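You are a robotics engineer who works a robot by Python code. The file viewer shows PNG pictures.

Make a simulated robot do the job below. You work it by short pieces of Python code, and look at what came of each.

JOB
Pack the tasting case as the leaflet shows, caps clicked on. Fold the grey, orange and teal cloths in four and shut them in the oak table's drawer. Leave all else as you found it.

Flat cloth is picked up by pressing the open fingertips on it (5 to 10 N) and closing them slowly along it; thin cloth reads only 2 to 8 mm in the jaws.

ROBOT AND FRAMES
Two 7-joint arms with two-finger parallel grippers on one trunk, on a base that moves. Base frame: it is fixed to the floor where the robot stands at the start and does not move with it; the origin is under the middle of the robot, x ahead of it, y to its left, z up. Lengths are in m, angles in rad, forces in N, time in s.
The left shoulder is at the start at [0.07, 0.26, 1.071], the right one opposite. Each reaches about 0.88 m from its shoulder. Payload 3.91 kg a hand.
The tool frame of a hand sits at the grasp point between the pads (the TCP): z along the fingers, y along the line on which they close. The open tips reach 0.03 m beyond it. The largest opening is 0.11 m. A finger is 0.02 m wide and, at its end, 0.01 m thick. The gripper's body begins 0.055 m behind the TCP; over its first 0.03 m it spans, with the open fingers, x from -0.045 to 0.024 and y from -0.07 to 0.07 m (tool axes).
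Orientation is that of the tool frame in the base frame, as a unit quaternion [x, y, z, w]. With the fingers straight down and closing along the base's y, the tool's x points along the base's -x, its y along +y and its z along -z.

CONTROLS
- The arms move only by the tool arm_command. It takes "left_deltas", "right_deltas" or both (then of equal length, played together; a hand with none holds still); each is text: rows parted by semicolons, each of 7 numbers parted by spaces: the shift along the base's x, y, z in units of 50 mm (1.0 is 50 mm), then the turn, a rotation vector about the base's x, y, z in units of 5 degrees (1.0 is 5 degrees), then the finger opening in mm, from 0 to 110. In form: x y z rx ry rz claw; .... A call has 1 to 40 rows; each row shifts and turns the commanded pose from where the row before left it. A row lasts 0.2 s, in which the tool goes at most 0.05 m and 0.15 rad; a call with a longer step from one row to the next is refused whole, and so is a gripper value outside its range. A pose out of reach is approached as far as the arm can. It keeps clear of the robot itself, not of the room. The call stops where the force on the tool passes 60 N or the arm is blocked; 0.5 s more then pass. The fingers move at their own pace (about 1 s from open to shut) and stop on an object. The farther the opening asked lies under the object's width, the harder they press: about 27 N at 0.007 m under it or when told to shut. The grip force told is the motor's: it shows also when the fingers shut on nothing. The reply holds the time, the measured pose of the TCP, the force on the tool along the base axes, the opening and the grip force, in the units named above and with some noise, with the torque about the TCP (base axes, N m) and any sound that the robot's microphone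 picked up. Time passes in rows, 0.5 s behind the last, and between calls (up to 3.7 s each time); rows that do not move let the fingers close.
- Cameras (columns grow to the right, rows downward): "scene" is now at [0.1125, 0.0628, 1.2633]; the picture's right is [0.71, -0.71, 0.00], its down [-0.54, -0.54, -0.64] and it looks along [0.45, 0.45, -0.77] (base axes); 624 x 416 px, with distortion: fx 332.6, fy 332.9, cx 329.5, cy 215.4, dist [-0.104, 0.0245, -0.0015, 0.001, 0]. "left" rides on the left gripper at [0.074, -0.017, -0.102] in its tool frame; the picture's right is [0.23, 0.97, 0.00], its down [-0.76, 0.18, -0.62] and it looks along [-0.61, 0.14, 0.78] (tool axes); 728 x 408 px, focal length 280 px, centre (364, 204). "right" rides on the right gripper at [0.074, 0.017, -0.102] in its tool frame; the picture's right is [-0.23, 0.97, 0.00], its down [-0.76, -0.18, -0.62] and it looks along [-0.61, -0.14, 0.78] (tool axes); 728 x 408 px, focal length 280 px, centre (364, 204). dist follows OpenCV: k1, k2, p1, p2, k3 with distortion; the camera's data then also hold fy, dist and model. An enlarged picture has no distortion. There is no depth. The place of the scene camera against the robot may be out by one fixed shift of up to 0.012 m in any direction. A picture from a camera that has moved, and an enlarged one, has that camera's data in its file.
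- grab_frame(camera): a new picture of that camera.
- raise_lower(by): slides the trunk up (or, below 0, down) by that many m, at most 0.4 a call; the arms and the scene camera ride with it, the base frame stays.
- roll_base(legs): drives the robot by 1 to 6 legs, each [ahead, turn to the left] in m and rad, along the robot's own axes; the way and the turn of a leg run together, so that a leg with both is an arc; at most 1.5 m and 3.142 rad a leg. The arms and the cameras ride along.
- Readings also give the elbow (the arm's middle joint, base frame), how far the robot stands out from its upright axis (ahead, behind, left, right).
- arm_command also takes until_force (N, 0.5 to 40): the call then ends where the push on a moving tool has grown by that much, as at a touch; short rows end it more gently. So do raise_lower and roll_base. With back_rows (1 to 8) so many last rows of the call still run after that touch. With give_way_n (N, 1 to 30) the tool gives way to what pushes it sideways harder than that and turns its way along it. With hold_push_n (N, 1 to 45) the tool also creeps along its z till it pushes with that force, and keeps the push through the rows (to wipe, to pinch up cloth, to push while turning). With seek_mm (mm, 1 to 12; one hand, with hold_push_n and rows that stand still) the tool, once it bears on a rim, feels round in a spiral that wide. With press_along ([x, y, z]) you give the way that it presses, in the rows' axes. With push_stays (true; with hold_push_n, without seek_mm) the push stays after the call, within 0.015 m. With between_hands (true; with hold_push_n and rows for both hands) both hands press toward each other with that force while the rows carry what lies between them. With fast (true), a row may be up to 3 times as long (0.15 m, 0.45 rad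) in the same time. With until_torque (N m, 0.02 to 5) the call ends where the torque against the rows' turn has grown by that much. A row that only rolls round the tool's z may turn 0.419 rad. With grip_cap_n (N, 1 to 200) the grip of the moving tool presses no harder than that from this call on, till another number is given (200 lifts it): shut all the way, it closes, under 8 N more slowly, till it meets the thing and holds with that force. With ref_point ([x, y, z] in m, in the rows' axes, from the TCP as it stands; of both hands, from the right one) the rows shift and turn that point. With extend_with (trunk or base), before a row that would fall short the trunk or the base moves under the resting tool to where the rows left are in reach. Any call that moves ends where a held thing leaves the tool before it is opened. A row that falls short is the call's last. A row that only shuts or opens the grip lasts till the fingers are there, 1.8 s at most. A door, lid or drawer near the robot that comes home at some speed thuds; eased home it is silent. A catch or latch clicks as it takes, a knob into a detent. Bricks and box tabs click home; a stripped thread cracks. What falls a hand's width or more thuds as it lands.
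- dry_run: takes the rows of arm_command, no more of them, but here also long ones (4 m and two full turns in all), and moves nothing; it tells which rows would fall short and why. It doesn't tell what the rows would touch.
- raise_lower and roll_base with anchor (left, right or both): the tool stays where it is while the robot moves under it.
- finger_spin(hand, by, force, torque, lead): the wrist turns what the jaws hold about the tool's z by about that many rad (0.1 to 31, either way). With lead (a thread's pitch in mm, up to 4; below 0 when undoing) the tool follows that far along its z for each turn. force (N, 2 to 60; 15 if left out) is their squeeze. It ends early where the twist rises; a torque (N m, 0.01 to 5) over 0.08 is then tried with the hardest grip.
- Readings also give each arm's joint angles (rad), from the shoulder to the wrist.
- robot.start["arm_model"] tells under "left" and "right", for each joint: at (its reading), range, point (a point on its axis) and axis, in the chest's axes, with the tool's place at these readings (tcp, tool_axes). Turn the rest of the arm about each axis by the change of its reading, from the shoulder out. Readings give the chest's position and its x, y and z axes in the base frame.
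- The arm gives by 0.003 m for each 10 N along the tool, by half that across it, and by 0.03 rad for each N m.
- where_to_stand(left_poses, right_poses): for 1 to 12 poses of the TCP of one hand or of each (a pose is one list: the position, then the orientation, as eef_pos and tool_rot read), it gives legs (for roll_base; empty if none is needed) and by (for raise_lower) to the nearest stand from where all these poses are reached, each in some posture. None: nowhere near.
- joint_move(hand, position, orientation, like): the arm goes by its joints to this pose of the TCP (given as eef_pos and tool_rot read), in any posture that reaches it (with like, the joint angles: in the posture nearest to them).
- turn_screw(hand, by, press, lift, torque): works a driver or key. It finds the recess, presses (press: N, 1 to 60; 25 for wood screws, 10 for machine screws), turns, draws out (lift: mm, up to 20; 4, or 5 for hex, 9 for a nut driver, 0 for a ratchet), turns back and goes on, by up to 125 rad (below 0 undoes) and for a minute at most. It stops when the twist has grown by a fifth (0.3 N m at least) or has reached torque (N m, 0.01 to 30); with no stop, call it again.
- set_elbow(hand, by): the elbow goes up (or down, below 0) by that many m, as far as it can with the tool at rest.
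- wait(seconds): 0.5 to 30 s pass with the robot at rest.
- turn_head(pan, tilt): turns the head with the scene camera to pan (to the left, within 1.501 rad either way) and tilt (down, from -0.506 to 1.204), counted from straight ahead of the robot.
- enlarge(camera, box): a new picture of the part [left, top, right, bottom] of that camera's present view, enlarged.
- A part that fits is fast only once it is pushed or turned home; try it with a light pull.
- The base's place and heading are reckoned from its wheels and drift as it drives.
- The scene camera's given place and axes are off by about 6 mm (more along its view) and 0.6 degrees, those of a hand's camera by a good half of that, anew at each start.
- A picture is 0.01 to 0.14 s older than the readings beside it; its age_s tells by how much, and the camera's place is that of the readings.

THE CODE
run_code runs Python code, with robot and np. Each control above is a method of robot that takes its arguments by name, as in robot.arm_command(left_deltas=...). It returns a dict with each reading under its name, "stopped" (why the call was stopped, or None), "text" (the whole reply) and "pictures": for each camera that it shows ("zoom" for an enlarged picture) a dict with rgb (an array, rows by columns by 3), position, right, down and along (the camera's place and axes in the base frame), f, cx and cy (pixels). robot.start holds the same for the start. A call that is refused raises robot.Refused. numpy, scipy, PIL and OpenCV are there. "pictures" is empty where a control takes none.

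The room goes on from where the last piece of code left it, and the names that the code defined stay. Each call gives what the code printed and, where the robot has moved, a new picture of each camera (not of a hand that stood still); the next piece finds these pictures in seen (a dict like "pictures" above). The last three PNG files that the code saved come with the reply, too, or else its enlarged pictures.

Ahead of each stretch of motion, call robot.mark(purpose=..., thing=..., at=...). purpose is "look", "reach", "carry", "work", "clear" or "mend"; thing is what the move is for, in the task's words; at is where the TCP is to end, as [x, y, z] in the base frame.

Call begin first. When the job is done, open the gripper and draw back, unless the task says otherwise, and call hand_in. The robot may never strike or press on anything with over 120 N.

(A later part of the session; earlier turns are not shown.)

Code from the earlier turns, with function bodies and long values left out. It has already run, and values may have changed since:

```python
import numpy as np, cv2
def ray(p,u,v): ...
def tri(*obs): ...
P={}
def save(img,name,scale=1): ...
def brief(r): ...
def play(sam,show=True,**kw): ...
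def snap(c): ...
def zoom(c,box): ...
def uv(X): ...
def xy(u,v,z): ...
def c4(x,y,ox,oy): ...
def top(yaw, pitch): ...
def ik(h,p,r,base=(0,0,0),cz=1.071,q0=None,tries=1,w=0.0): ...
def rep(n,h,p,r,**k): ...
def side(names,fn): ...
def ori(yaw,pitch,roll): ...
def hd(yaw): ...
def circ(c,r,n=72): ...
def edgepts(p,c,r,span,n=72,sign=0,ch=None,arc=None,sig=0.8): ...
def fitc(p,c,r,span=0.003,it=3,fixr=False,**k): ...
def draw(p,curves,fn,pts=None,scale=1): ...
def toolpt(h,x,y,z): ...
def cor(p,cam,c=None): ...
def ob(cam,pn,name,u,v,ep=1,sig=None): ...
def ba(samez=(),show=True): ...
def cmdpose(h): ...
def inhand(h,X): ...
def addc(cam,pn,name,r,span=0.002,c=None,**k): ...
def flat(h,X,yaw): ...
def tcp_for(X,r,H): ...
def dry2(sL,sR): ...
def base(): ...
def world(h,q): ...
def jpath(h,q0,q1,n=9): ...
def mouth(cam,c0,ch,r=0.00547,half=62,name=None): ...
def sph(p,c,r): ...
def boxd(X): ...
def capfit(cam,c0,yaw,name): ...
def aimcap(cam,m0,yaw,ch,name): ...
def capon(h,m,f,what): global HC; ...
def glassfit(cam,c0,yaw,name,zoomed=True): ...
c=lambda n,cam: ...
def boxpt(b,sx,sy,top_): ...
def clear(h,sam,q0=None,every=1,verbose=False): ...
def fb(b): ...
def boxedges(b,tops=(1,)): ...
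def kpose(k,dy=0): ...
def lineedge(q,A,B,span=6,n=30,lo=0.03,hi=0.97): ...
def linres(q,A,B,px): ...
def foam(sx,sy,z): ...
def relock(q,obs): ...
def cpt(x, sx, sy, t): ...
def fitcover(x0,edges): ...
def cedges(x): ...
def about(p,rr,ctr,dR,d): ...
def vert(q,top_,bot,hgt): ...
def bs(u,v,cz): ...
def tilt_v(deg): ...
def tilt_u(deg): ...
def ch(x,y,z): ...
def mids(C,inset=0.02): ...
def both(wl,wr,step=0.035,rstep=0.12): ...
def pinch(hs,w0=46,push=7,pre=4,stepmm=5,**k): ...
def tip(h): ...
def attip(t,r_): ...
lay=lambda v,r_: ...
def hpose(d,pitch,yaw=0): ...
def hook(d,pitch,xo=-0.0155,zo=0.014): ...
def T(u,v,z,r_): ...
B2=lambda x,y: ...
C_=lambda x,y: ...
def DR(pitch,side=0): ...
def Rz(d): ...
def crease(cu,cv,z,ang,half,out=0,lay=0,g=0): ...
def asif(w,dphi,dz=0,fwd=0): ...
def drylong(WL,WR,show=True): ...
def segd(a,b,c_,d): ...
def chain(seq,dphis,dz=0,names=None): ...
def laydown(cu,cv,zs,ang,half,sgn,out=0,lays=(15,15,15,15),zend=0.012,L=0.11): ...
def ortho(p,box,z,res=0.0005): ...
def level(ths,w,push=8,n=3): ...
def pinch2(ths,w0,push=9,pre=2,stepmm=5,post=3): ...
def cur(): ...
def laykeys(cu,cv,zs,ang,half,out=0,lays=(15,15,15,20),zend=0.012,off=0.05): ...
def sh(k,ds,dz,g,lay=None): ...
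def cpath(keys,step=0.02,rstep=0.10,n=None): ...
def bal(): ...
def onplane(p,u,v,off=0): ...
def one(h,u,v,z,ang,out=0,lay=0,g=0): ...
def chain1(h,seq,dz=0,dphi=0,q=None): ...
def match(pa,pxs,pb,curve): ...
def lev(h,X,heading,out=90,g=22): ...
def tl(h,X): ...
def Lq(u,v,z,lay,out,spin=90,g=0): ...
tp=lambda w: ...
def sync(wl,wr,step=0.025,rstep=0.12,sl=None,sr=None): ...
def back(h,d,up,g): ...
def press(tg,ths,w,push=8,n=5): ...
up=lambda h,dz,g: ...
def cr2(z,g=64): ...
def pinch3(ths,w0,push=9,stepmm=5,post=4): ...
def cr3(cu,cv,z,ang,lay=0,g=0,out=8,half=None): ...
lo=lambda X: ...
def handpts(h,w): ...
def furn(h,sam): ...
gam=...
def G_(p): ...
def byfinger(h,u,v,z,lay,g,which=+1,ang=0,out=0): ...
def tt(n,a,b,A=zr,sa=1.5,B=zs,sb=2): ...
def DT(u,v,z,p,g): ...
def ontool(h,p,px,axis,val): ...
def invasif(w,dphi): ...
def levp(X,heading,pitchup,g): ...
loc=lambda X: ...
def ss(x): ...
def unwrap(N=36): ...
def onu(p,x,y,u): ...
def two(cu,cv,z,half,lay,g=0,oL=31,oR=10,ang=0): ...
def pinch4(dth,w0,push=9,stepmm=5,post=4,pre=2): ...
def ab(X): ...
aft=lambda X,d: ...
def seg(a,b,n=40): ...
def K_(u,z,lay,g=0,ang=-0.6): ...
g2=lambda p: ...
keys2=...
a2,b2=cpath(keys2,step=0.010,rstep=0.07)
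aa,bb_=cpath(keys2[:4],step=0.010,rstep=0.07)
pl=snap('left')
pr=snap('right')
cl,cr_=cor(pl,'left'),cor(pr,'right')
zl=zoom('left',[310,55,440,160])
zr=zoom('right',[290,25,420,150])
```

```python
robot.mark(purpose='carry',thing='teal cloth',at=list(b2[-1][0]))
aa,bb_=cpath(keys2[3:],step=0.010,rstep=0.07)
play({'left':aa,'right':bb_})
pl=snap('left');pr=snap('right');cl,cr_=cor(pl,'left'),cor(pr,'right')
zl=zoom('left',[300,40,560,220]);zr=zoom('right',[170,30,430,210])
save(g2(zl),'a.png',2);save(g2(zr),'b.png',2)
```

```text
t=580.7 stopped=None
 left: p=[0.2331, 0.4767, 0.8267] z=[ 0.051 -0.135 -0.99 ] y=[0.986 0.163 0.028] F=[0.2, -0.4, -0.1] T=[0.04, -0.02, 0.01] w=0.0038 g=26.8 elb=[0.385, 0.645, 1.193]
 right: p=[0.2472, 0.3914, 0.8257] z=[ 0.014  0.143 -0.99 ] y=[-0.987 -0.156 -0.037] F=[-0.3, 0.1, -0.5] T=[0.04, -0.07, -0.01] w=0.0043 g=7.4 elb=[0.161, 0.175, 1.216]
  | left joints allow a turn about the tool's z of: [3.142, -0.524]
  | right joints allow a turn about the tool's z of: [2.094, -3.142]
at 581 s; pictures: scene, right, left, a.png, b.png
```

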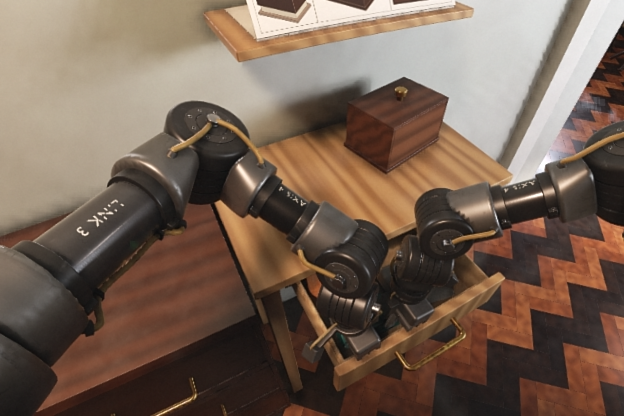

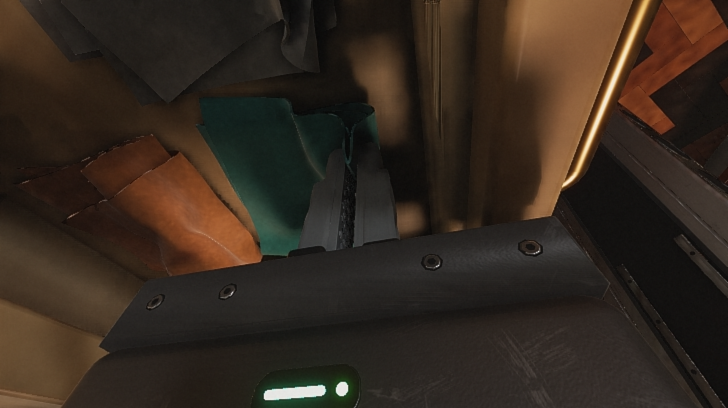

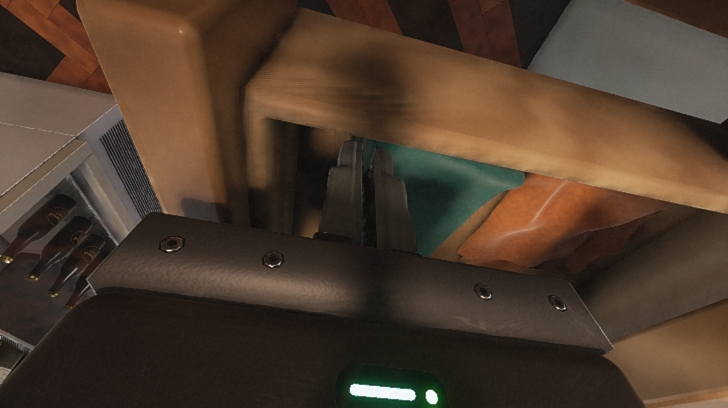

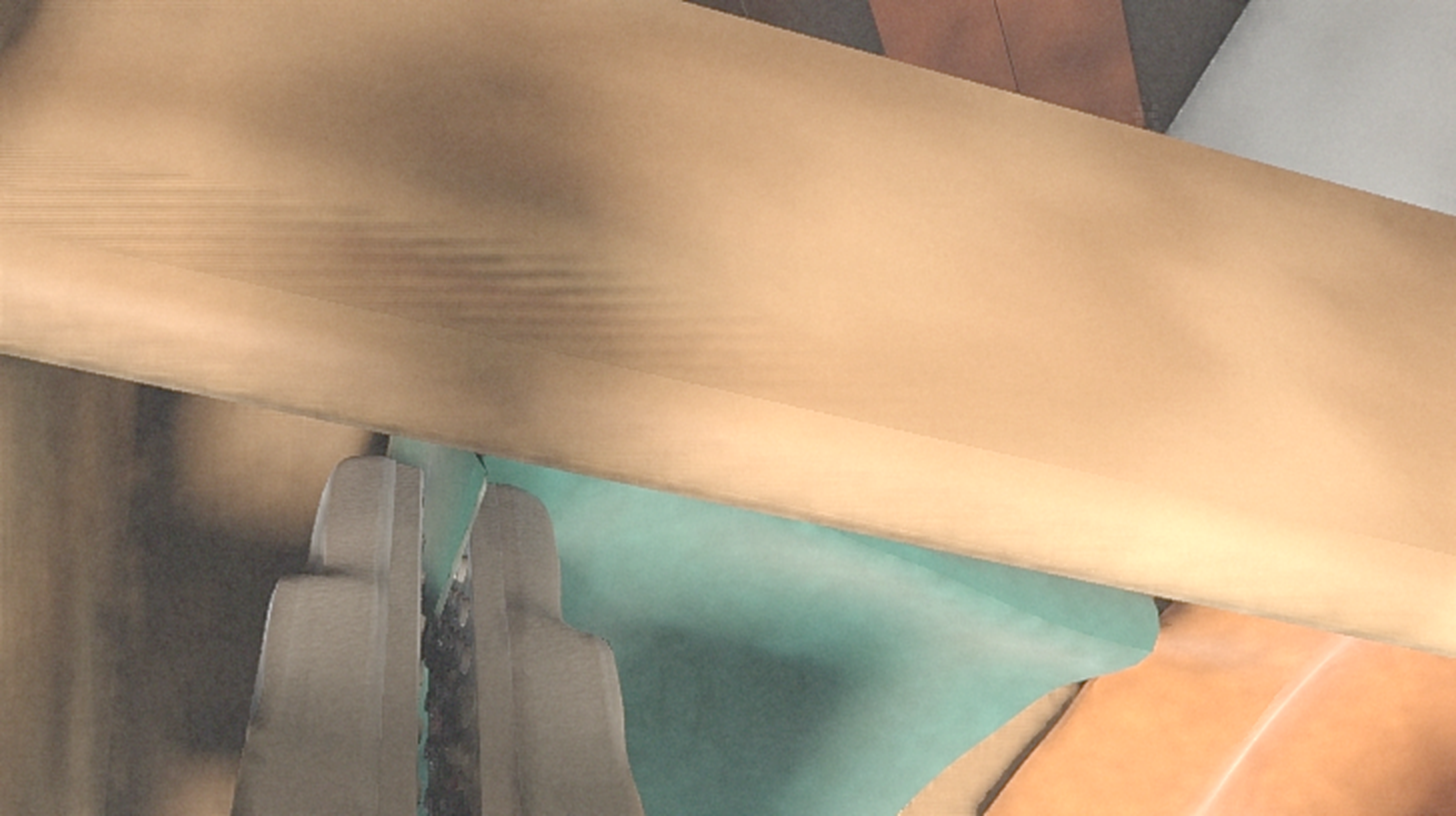

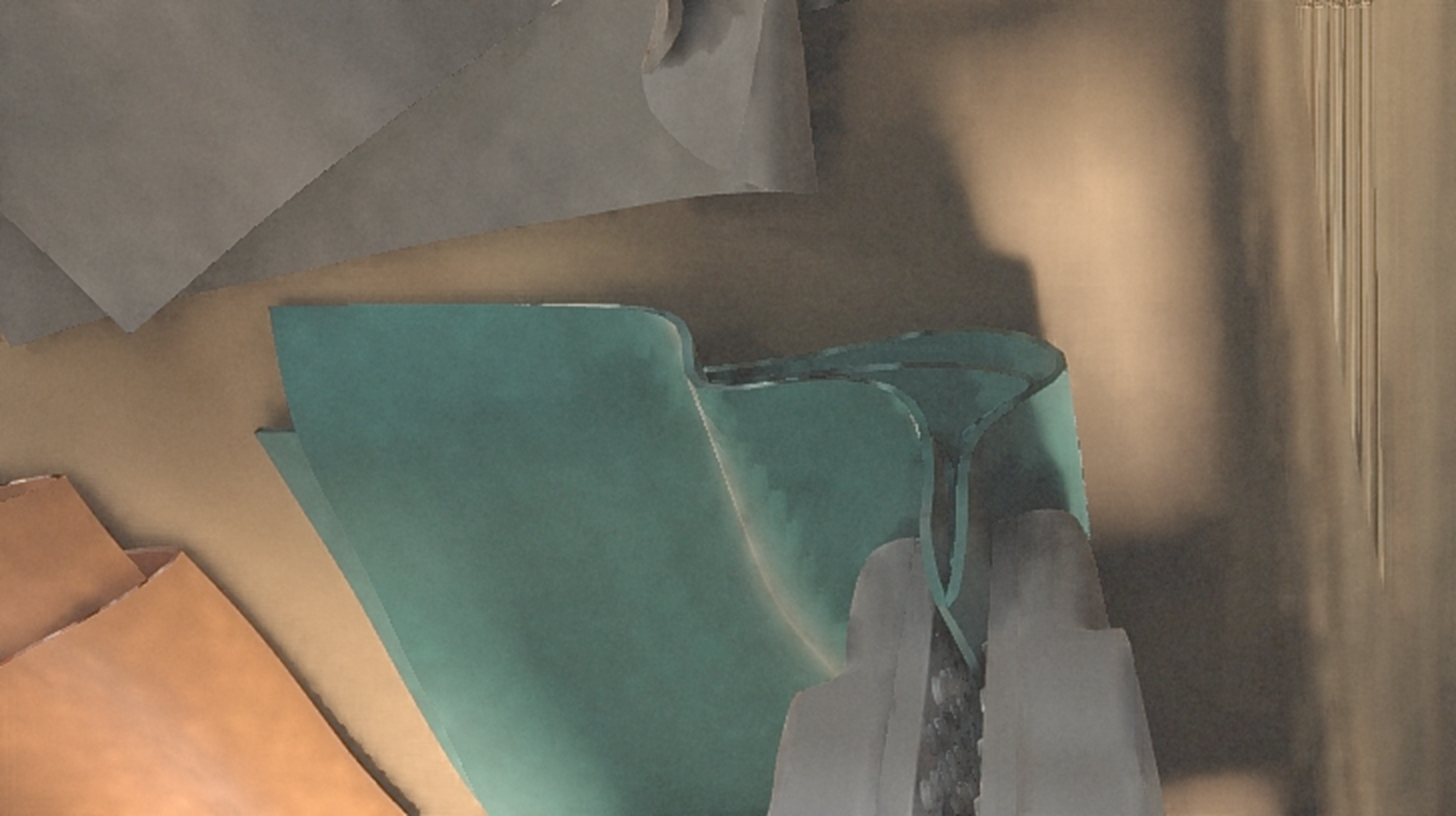

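```python
czr=cor(zr,'right');czl=cor(zl,'left')
for n,p,q,zs in(('top corner',czr,(271,308),(0.772,0.776)),('2nd corner',czr,(256,431),(0.772,0.776)),('pleat',czr,(690,335),(0.776,0.785)),('pleat2',czr,(700,385),(0.776,0.785)),('bulge',czr,(1064,352),(0.775,0.785)),('ridge top',czr,(945,605),(0.81,0.82)),('neck',czr,(950,445),(0.785,0.795)),('L corner',czl,(1158,630),(0.776,0.785)),('L edge',czl,(905,810),(0.772,0.776))):
    o,d=ray(p,q[0]/2,q[1]/2);print(n,[uv(o+d*(z-o[2])/d[2]).round(3) for z in zs])
q=dict(cr_);q['rgb']=g2(pr)
save(ortho(q,(0.26,0.60,0.20,0.49),0.773),'o.png',1.5)
```

```text
top corner [array([0.387, 0.304, 0.772]), array([0.384, 0.302, 0.776])]
2nd corner [array([0.399, 0.317, 0.772]), array([0.396, 0.316, 0.776])]
pleat [array([0.338, 0.317, 0.776]), array([0.335, 0.313, 0.785])]
pleat2 [array([0.34 , 0.323, 0.776]), array([0.336, 0.319, 0.785])]
bulge [array([0.297, 0.33 , 0.775]), array([0.296, 0.325, 0.785])]
ridge top [array([0.311, 0.336, 0.81 ]), array([0.309, 0.329, 0.82 ])]
neck [array([0.311, 0.333, 0.785]), array([0.309, 0.327, 0.795])]
L corner [array([0.424, 0.418, 0.776]), array([0.416, 0.425, 0.785])]
L edge [array([0.411, 0.369, 0.772]), array([0.407, 0.373, 0.776])]
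at 581 s; pictures: o.png
```

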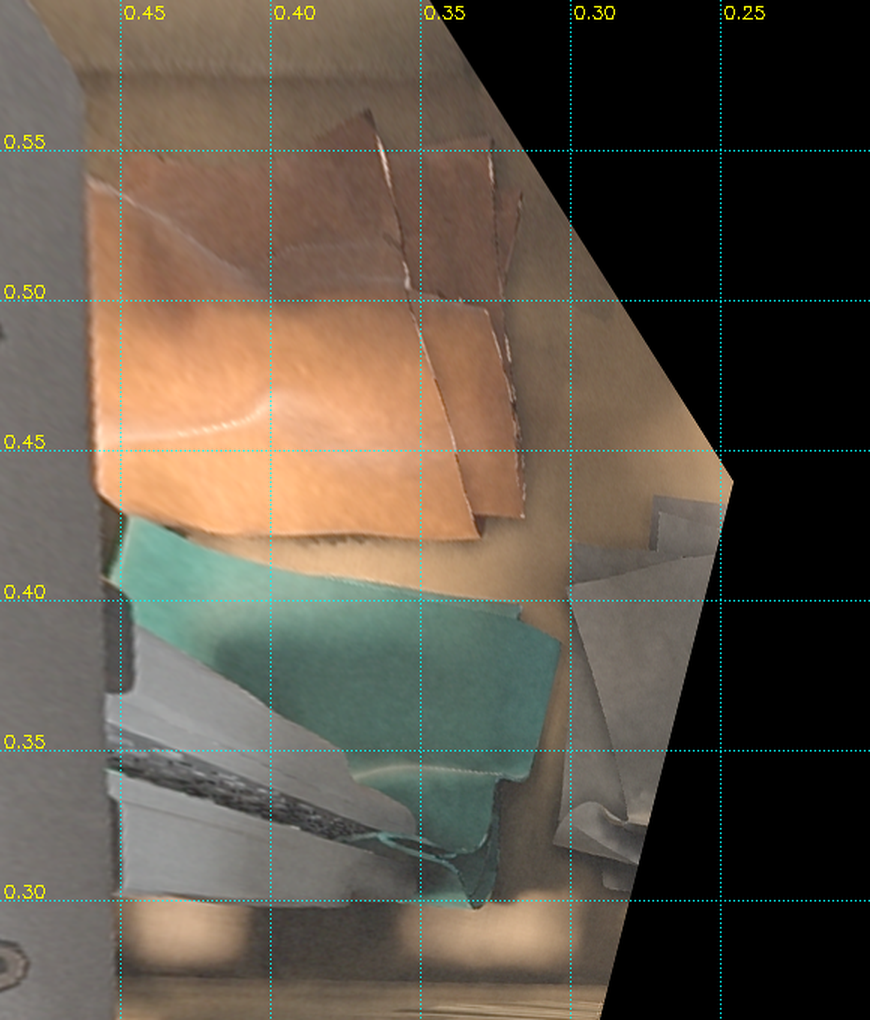

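```python
k0=K_(0.312,0.796,2,19)
keys3=[k0,K_(0.3115,0.83,1,19),K_(0.315,0.865,0,19),K_(0.335,0.915,0,19)]
a,b=cpath(keys3,step=0.012);s0=crease(*k0);a=[s0[0]]*3+a;b=[s0[1]]*3+b
furn('left',a);furn('right',b)
if dry2(a,b):
    robot.mark(purpose='clear',thing='teal cloth',at=list(b[-1][0]))
    play({'left':a,'right':b})
    pl=snap('left');pr=snap('right');cl,cr_=cor(pl,'left'),cor(pr,'right')
    def G2(p): q=dict(p);q['rgb']=g2(p);return q
    save(np.hstack([ortho(G2(p),(0.26,0.50,0.26,0.49),0.774,0.0004) for p in(cl,cr_)]),'o.png',1.3)
```

```text
left {'table': (0.06, 4), 'panel': (0.009, 2), 'fwall': (0.005, 0), 'lwall': (0.03, 2), 'rwall': (0.263, 0), 'cab': (0.104, 2)}
right {'table': (0.061, 0), 'panel': (0.009, 2), 'fwall': (0.004, 0), 'lwall': (0.101, 0), 'rwall': (0.112, 2), 'cab': (0.206, 0)}
every row is in reach
t=584.3 stopped=None
 left: p=[0.2567, 0.4804, 0.9447] z=[ 0.024 -0.131 -0.991] y=[0.988 0.151 0.004] F=[-0.1, -0.4, -0.5] T=[0.03, -0.01, 0.0] w=0.0189 g=0.0 elb=[0.405, 0.671, 1.289]
 right: p=[0.2707, 0.3951, 0.9447] z=[-0.02   0.134 -0.991] y=[-0.987 -0.164 -0.003] F=[-0.3, 0.1, -0.7] T=[0.01, -0.04, -0.02] w=0.0194 g=0.0 elb=[0.162, 0.179, 1.308]
  | left joints allow a turn about the tool's z of: [3.142, -0.349]
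  | right joints allow a turn about the tool's z of: [1.92, -2.967]
at 584 s; pictures: scene, right, left, o.png
```

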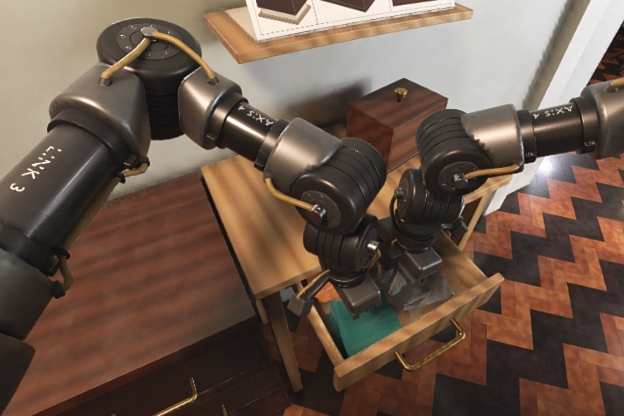

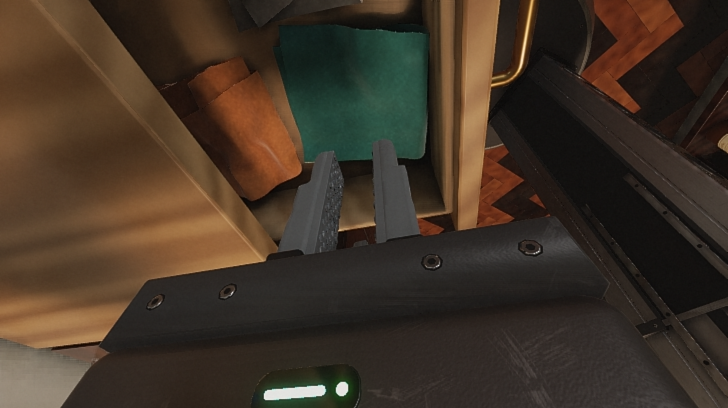

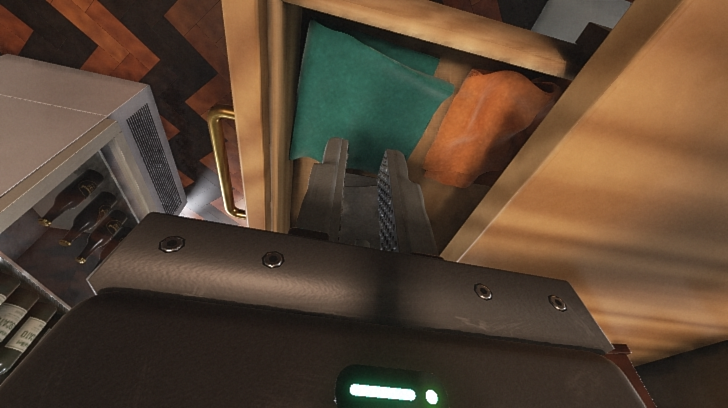

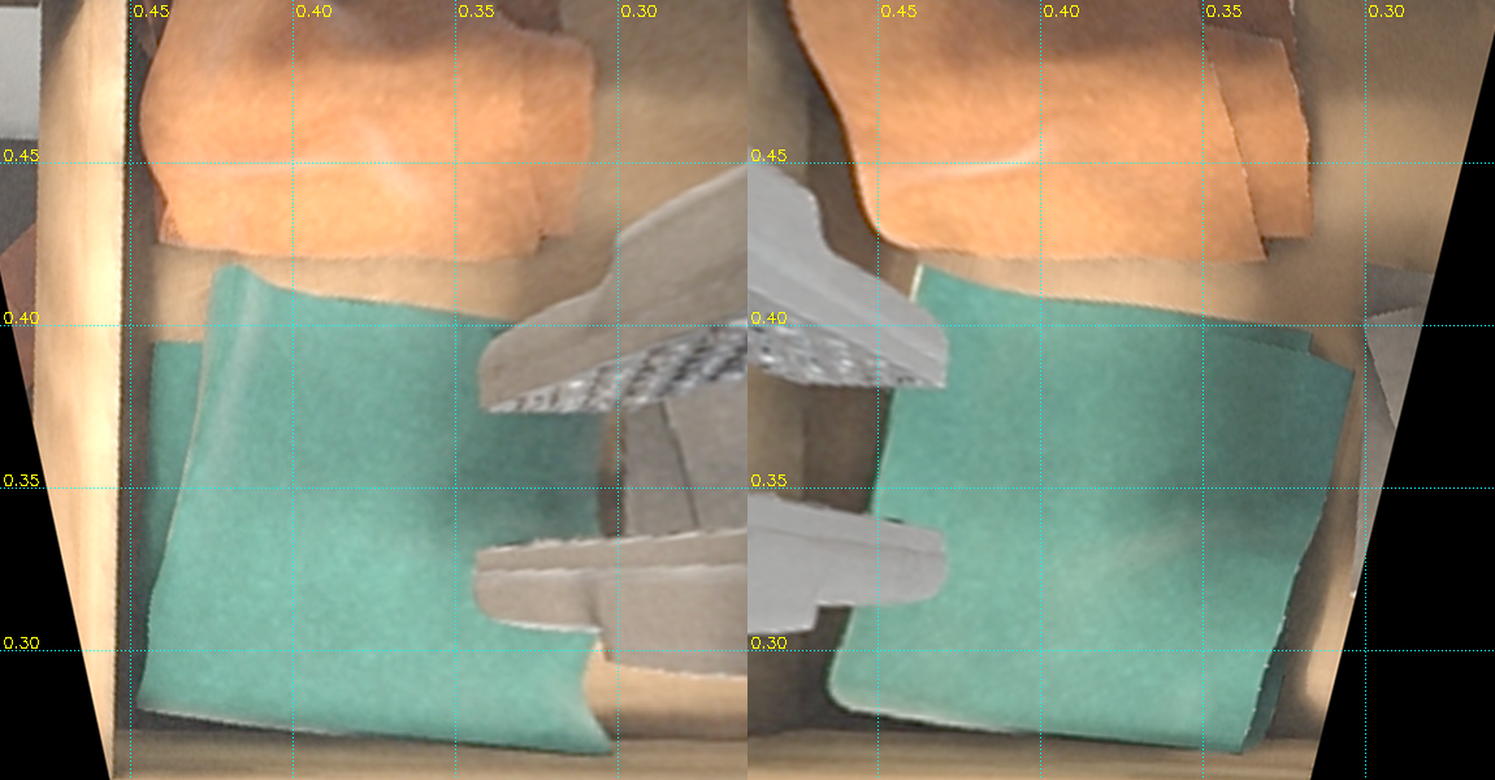

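```python
zr=zoom('right',[150,45,310,205]);zr2=zoom('right',[150,45,270,125]);zl=zoom('left',[410,55,580,200])
g3=lambda p:np.clip((p['rgb']/255.)**0.6*255*1.5,0,255).astype(np.uint8)
save(g3(zr),'a.png',2);save(g3(zr2),'b.png',2);save(g3(zl),'c.png',2)
```

```text
at 584 s; pictures: a.png, b.png, c.png
```

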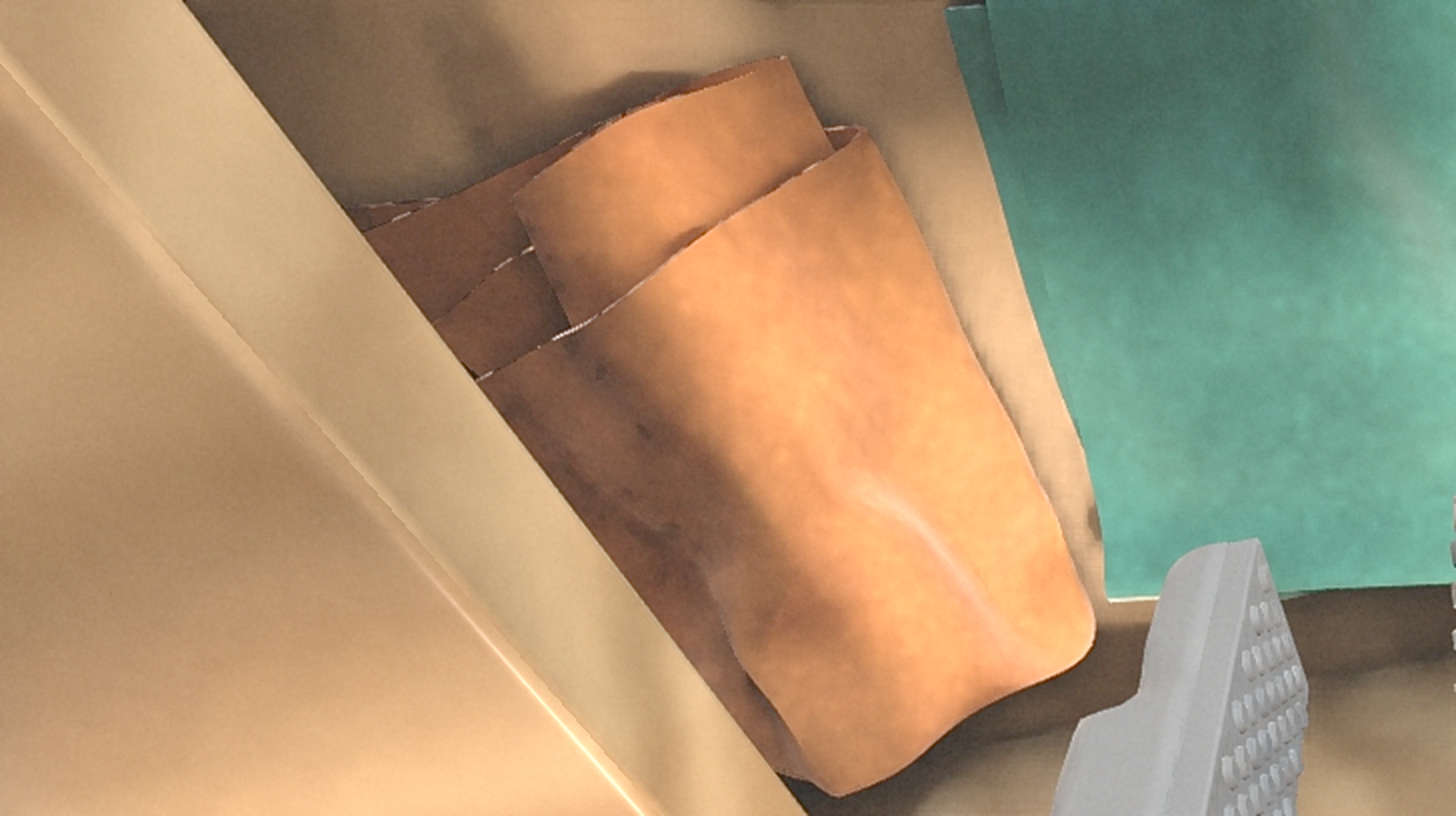

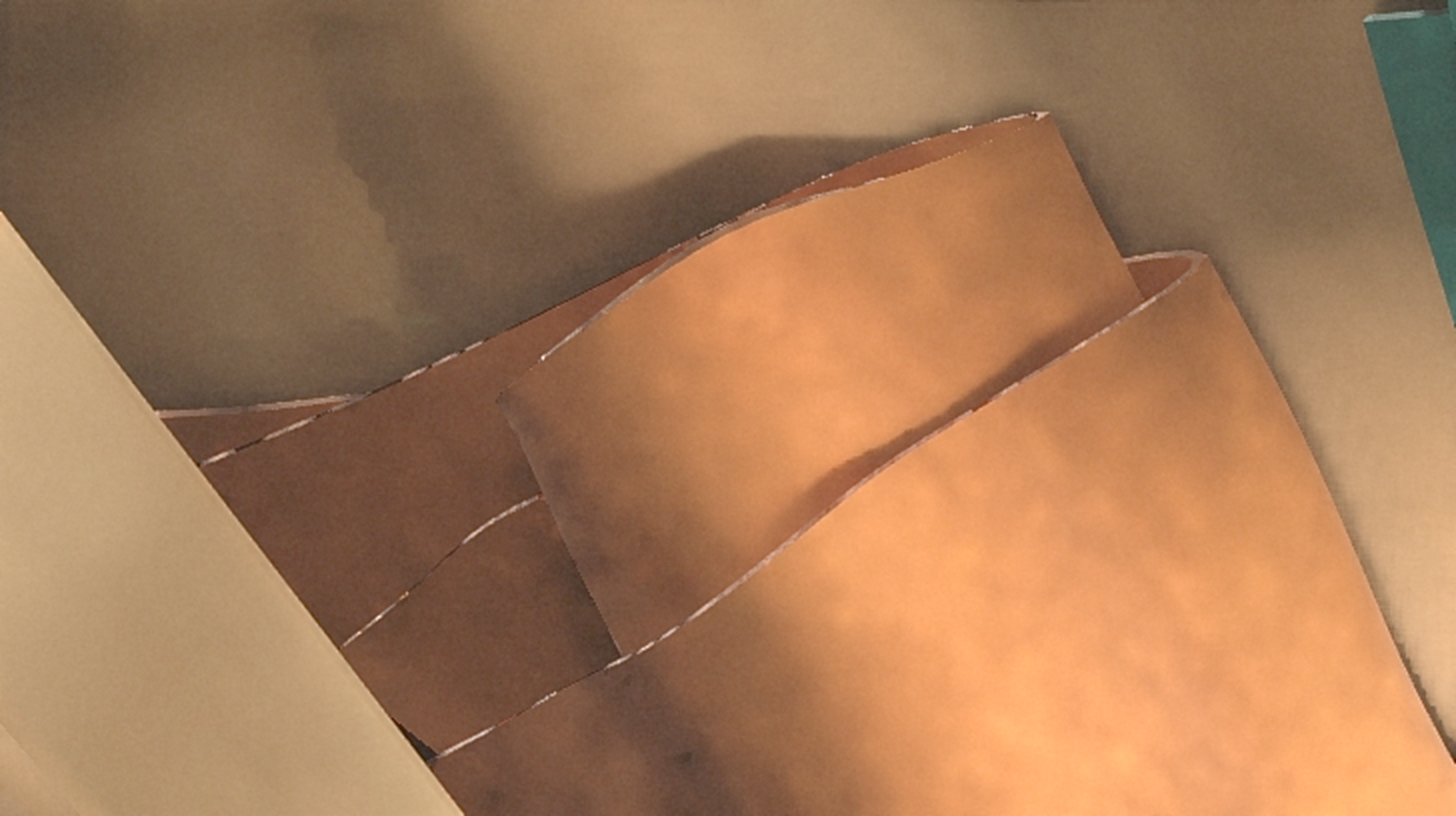

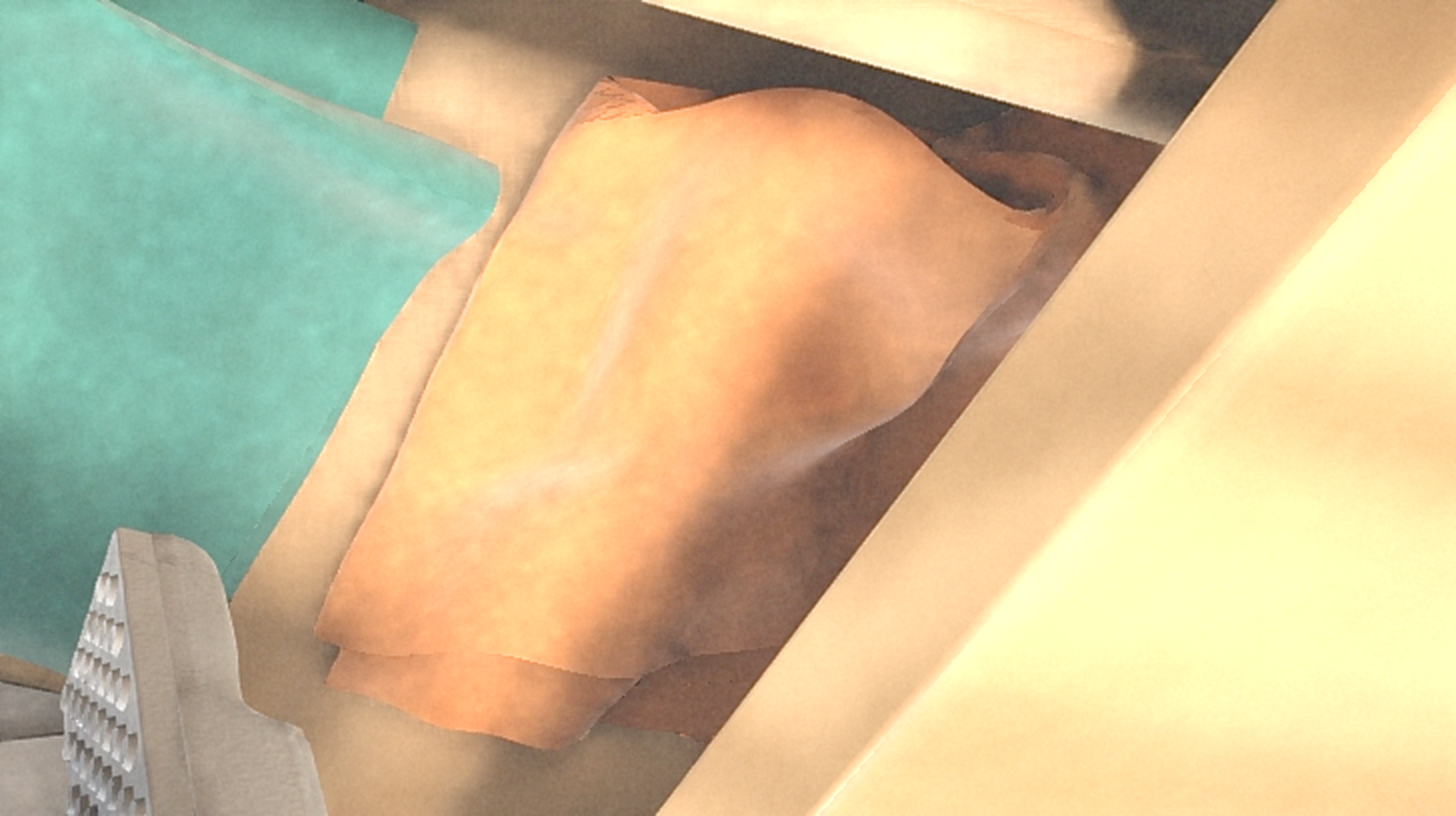

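```python
czr=cor(zr,'right');czl=cor(zl,'left')
for n,a_,b_ in(('crease right end',(862,128),(315,635)),('inner crease end',(787,56),(328,685)),('pleat',(513,198),(560,750)),('ear tip',(838,797),(1075,180)),('ridge',(712,590),(910,410)),('near-left',(1092,640),(585,110))):
    X,e=tri((czr,a_[0]/2,a_[1]/2),(czl,b_[0]/2,b_[1]/2));print(n,uv(X).round(3),e)
print([k for k in P][-60:])
```

```text
crease right end [0.419 0.329 0.779] [0.0007, 0.0007]
inner crease end [0.427 0.316 0.777] [0.0012, 0.0012]
pleat [0.475 0.322 0.792] [0.0002, 0.0002]
ear tip [0.485 0.452 0.807] [0.0002, 0.0002]
ridge [0.496 0.406 0.787] [0.0024, 0.0024]
near-left [0.422 0.439 0.786] [0.0002, 0.0002]
['r225', 's225', 'zr225', 'zr226', 'zs226', 'zr227', 'zl227', 'zs227', 's228', 'l228', 'r228', 'zrT', 'zlT', 'zsT', 'zr229', 'zl229', 'zr230', 'zl230', 'zr231', 'zl231', 'zr232', 'zl232', 'zr233', 'zr234', 'zr235', 'r236', 'l236', 'zl236', 'r237', 'zl237', 'r238', 's238', 'zr238', 'zs238', 'zl238', 'zs239', 'zs240', 'l241', 'zl242', 'zl243', 'zl244', 's245', 'r245', 'zs245', 'zr245', 'zl245', 'zr246', 'zl246', 'zs246', 'zs247', 'zr247', 's248', 'l248', 'r248', 'zs248', 'zr248', 'zs249', 'zl249', 'zs250', 'zl250']
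at 584 s; pictures: none, as the robot has not moved
```

```python
ks=[k for k in P];i0=ks.index('r225');print(ks[i0-70:i0])
def mont(keys,cols=5,w=364,h=204):
    ims=[]
    for k in keys:
        im=cv2.resize(gam(P[k]),(w,h));cv2.putText(im,k,(4,16),0,0.6,(255,255,0),2);ims.append(im)
    while len(ims)%cols: ims.append(np.zeros((h,w,3),np.uint8))
    return np.vstack([np.hstack(ims[i:i+cols]) for i in range(0,len(ims),cols)])
save(mont(ks[i0-50:i0-25]),'a.png');save(mont(ks[i0-25:i0]),'b.png');save(mont(ks[i0:i0+30]),'c.png')
```

```text
['l204', 'r204', 's204', 'l205', 'r205', 's205', 'l206', 'r206', 's206', 'l207', 'r207', 's207', 'z208', 'zr208', 'zl208', 'zs208', 'zs208b', 's209', 'r209', 'l209', 'z209', 'zr209', 'zs209', 's210', 'l210', 'r210', 'zs210', 'zr210', 'zl210', 'zl211', 's212', 'l212', 'r212', 'zs212', 'zr212', 'zr213', 'zs213', 's214', 'zs214', 's215', 'l215', 'r215', 'zs215', 's216', 'l216', 'r216', 'zs216', 'l217', 'r217', 'r218', 'z219', 'l220', 'r220', 'zl220', 'l221', 'r221', 's221', 'zl221', 'zs221', 'l222', 's222', 'zl222', 'l223', 'r223', 's223', 'zs223', 'l224', 'r224', 's224', 'l225']
at 584 s; pictures: a.png, b.png, c.png
```

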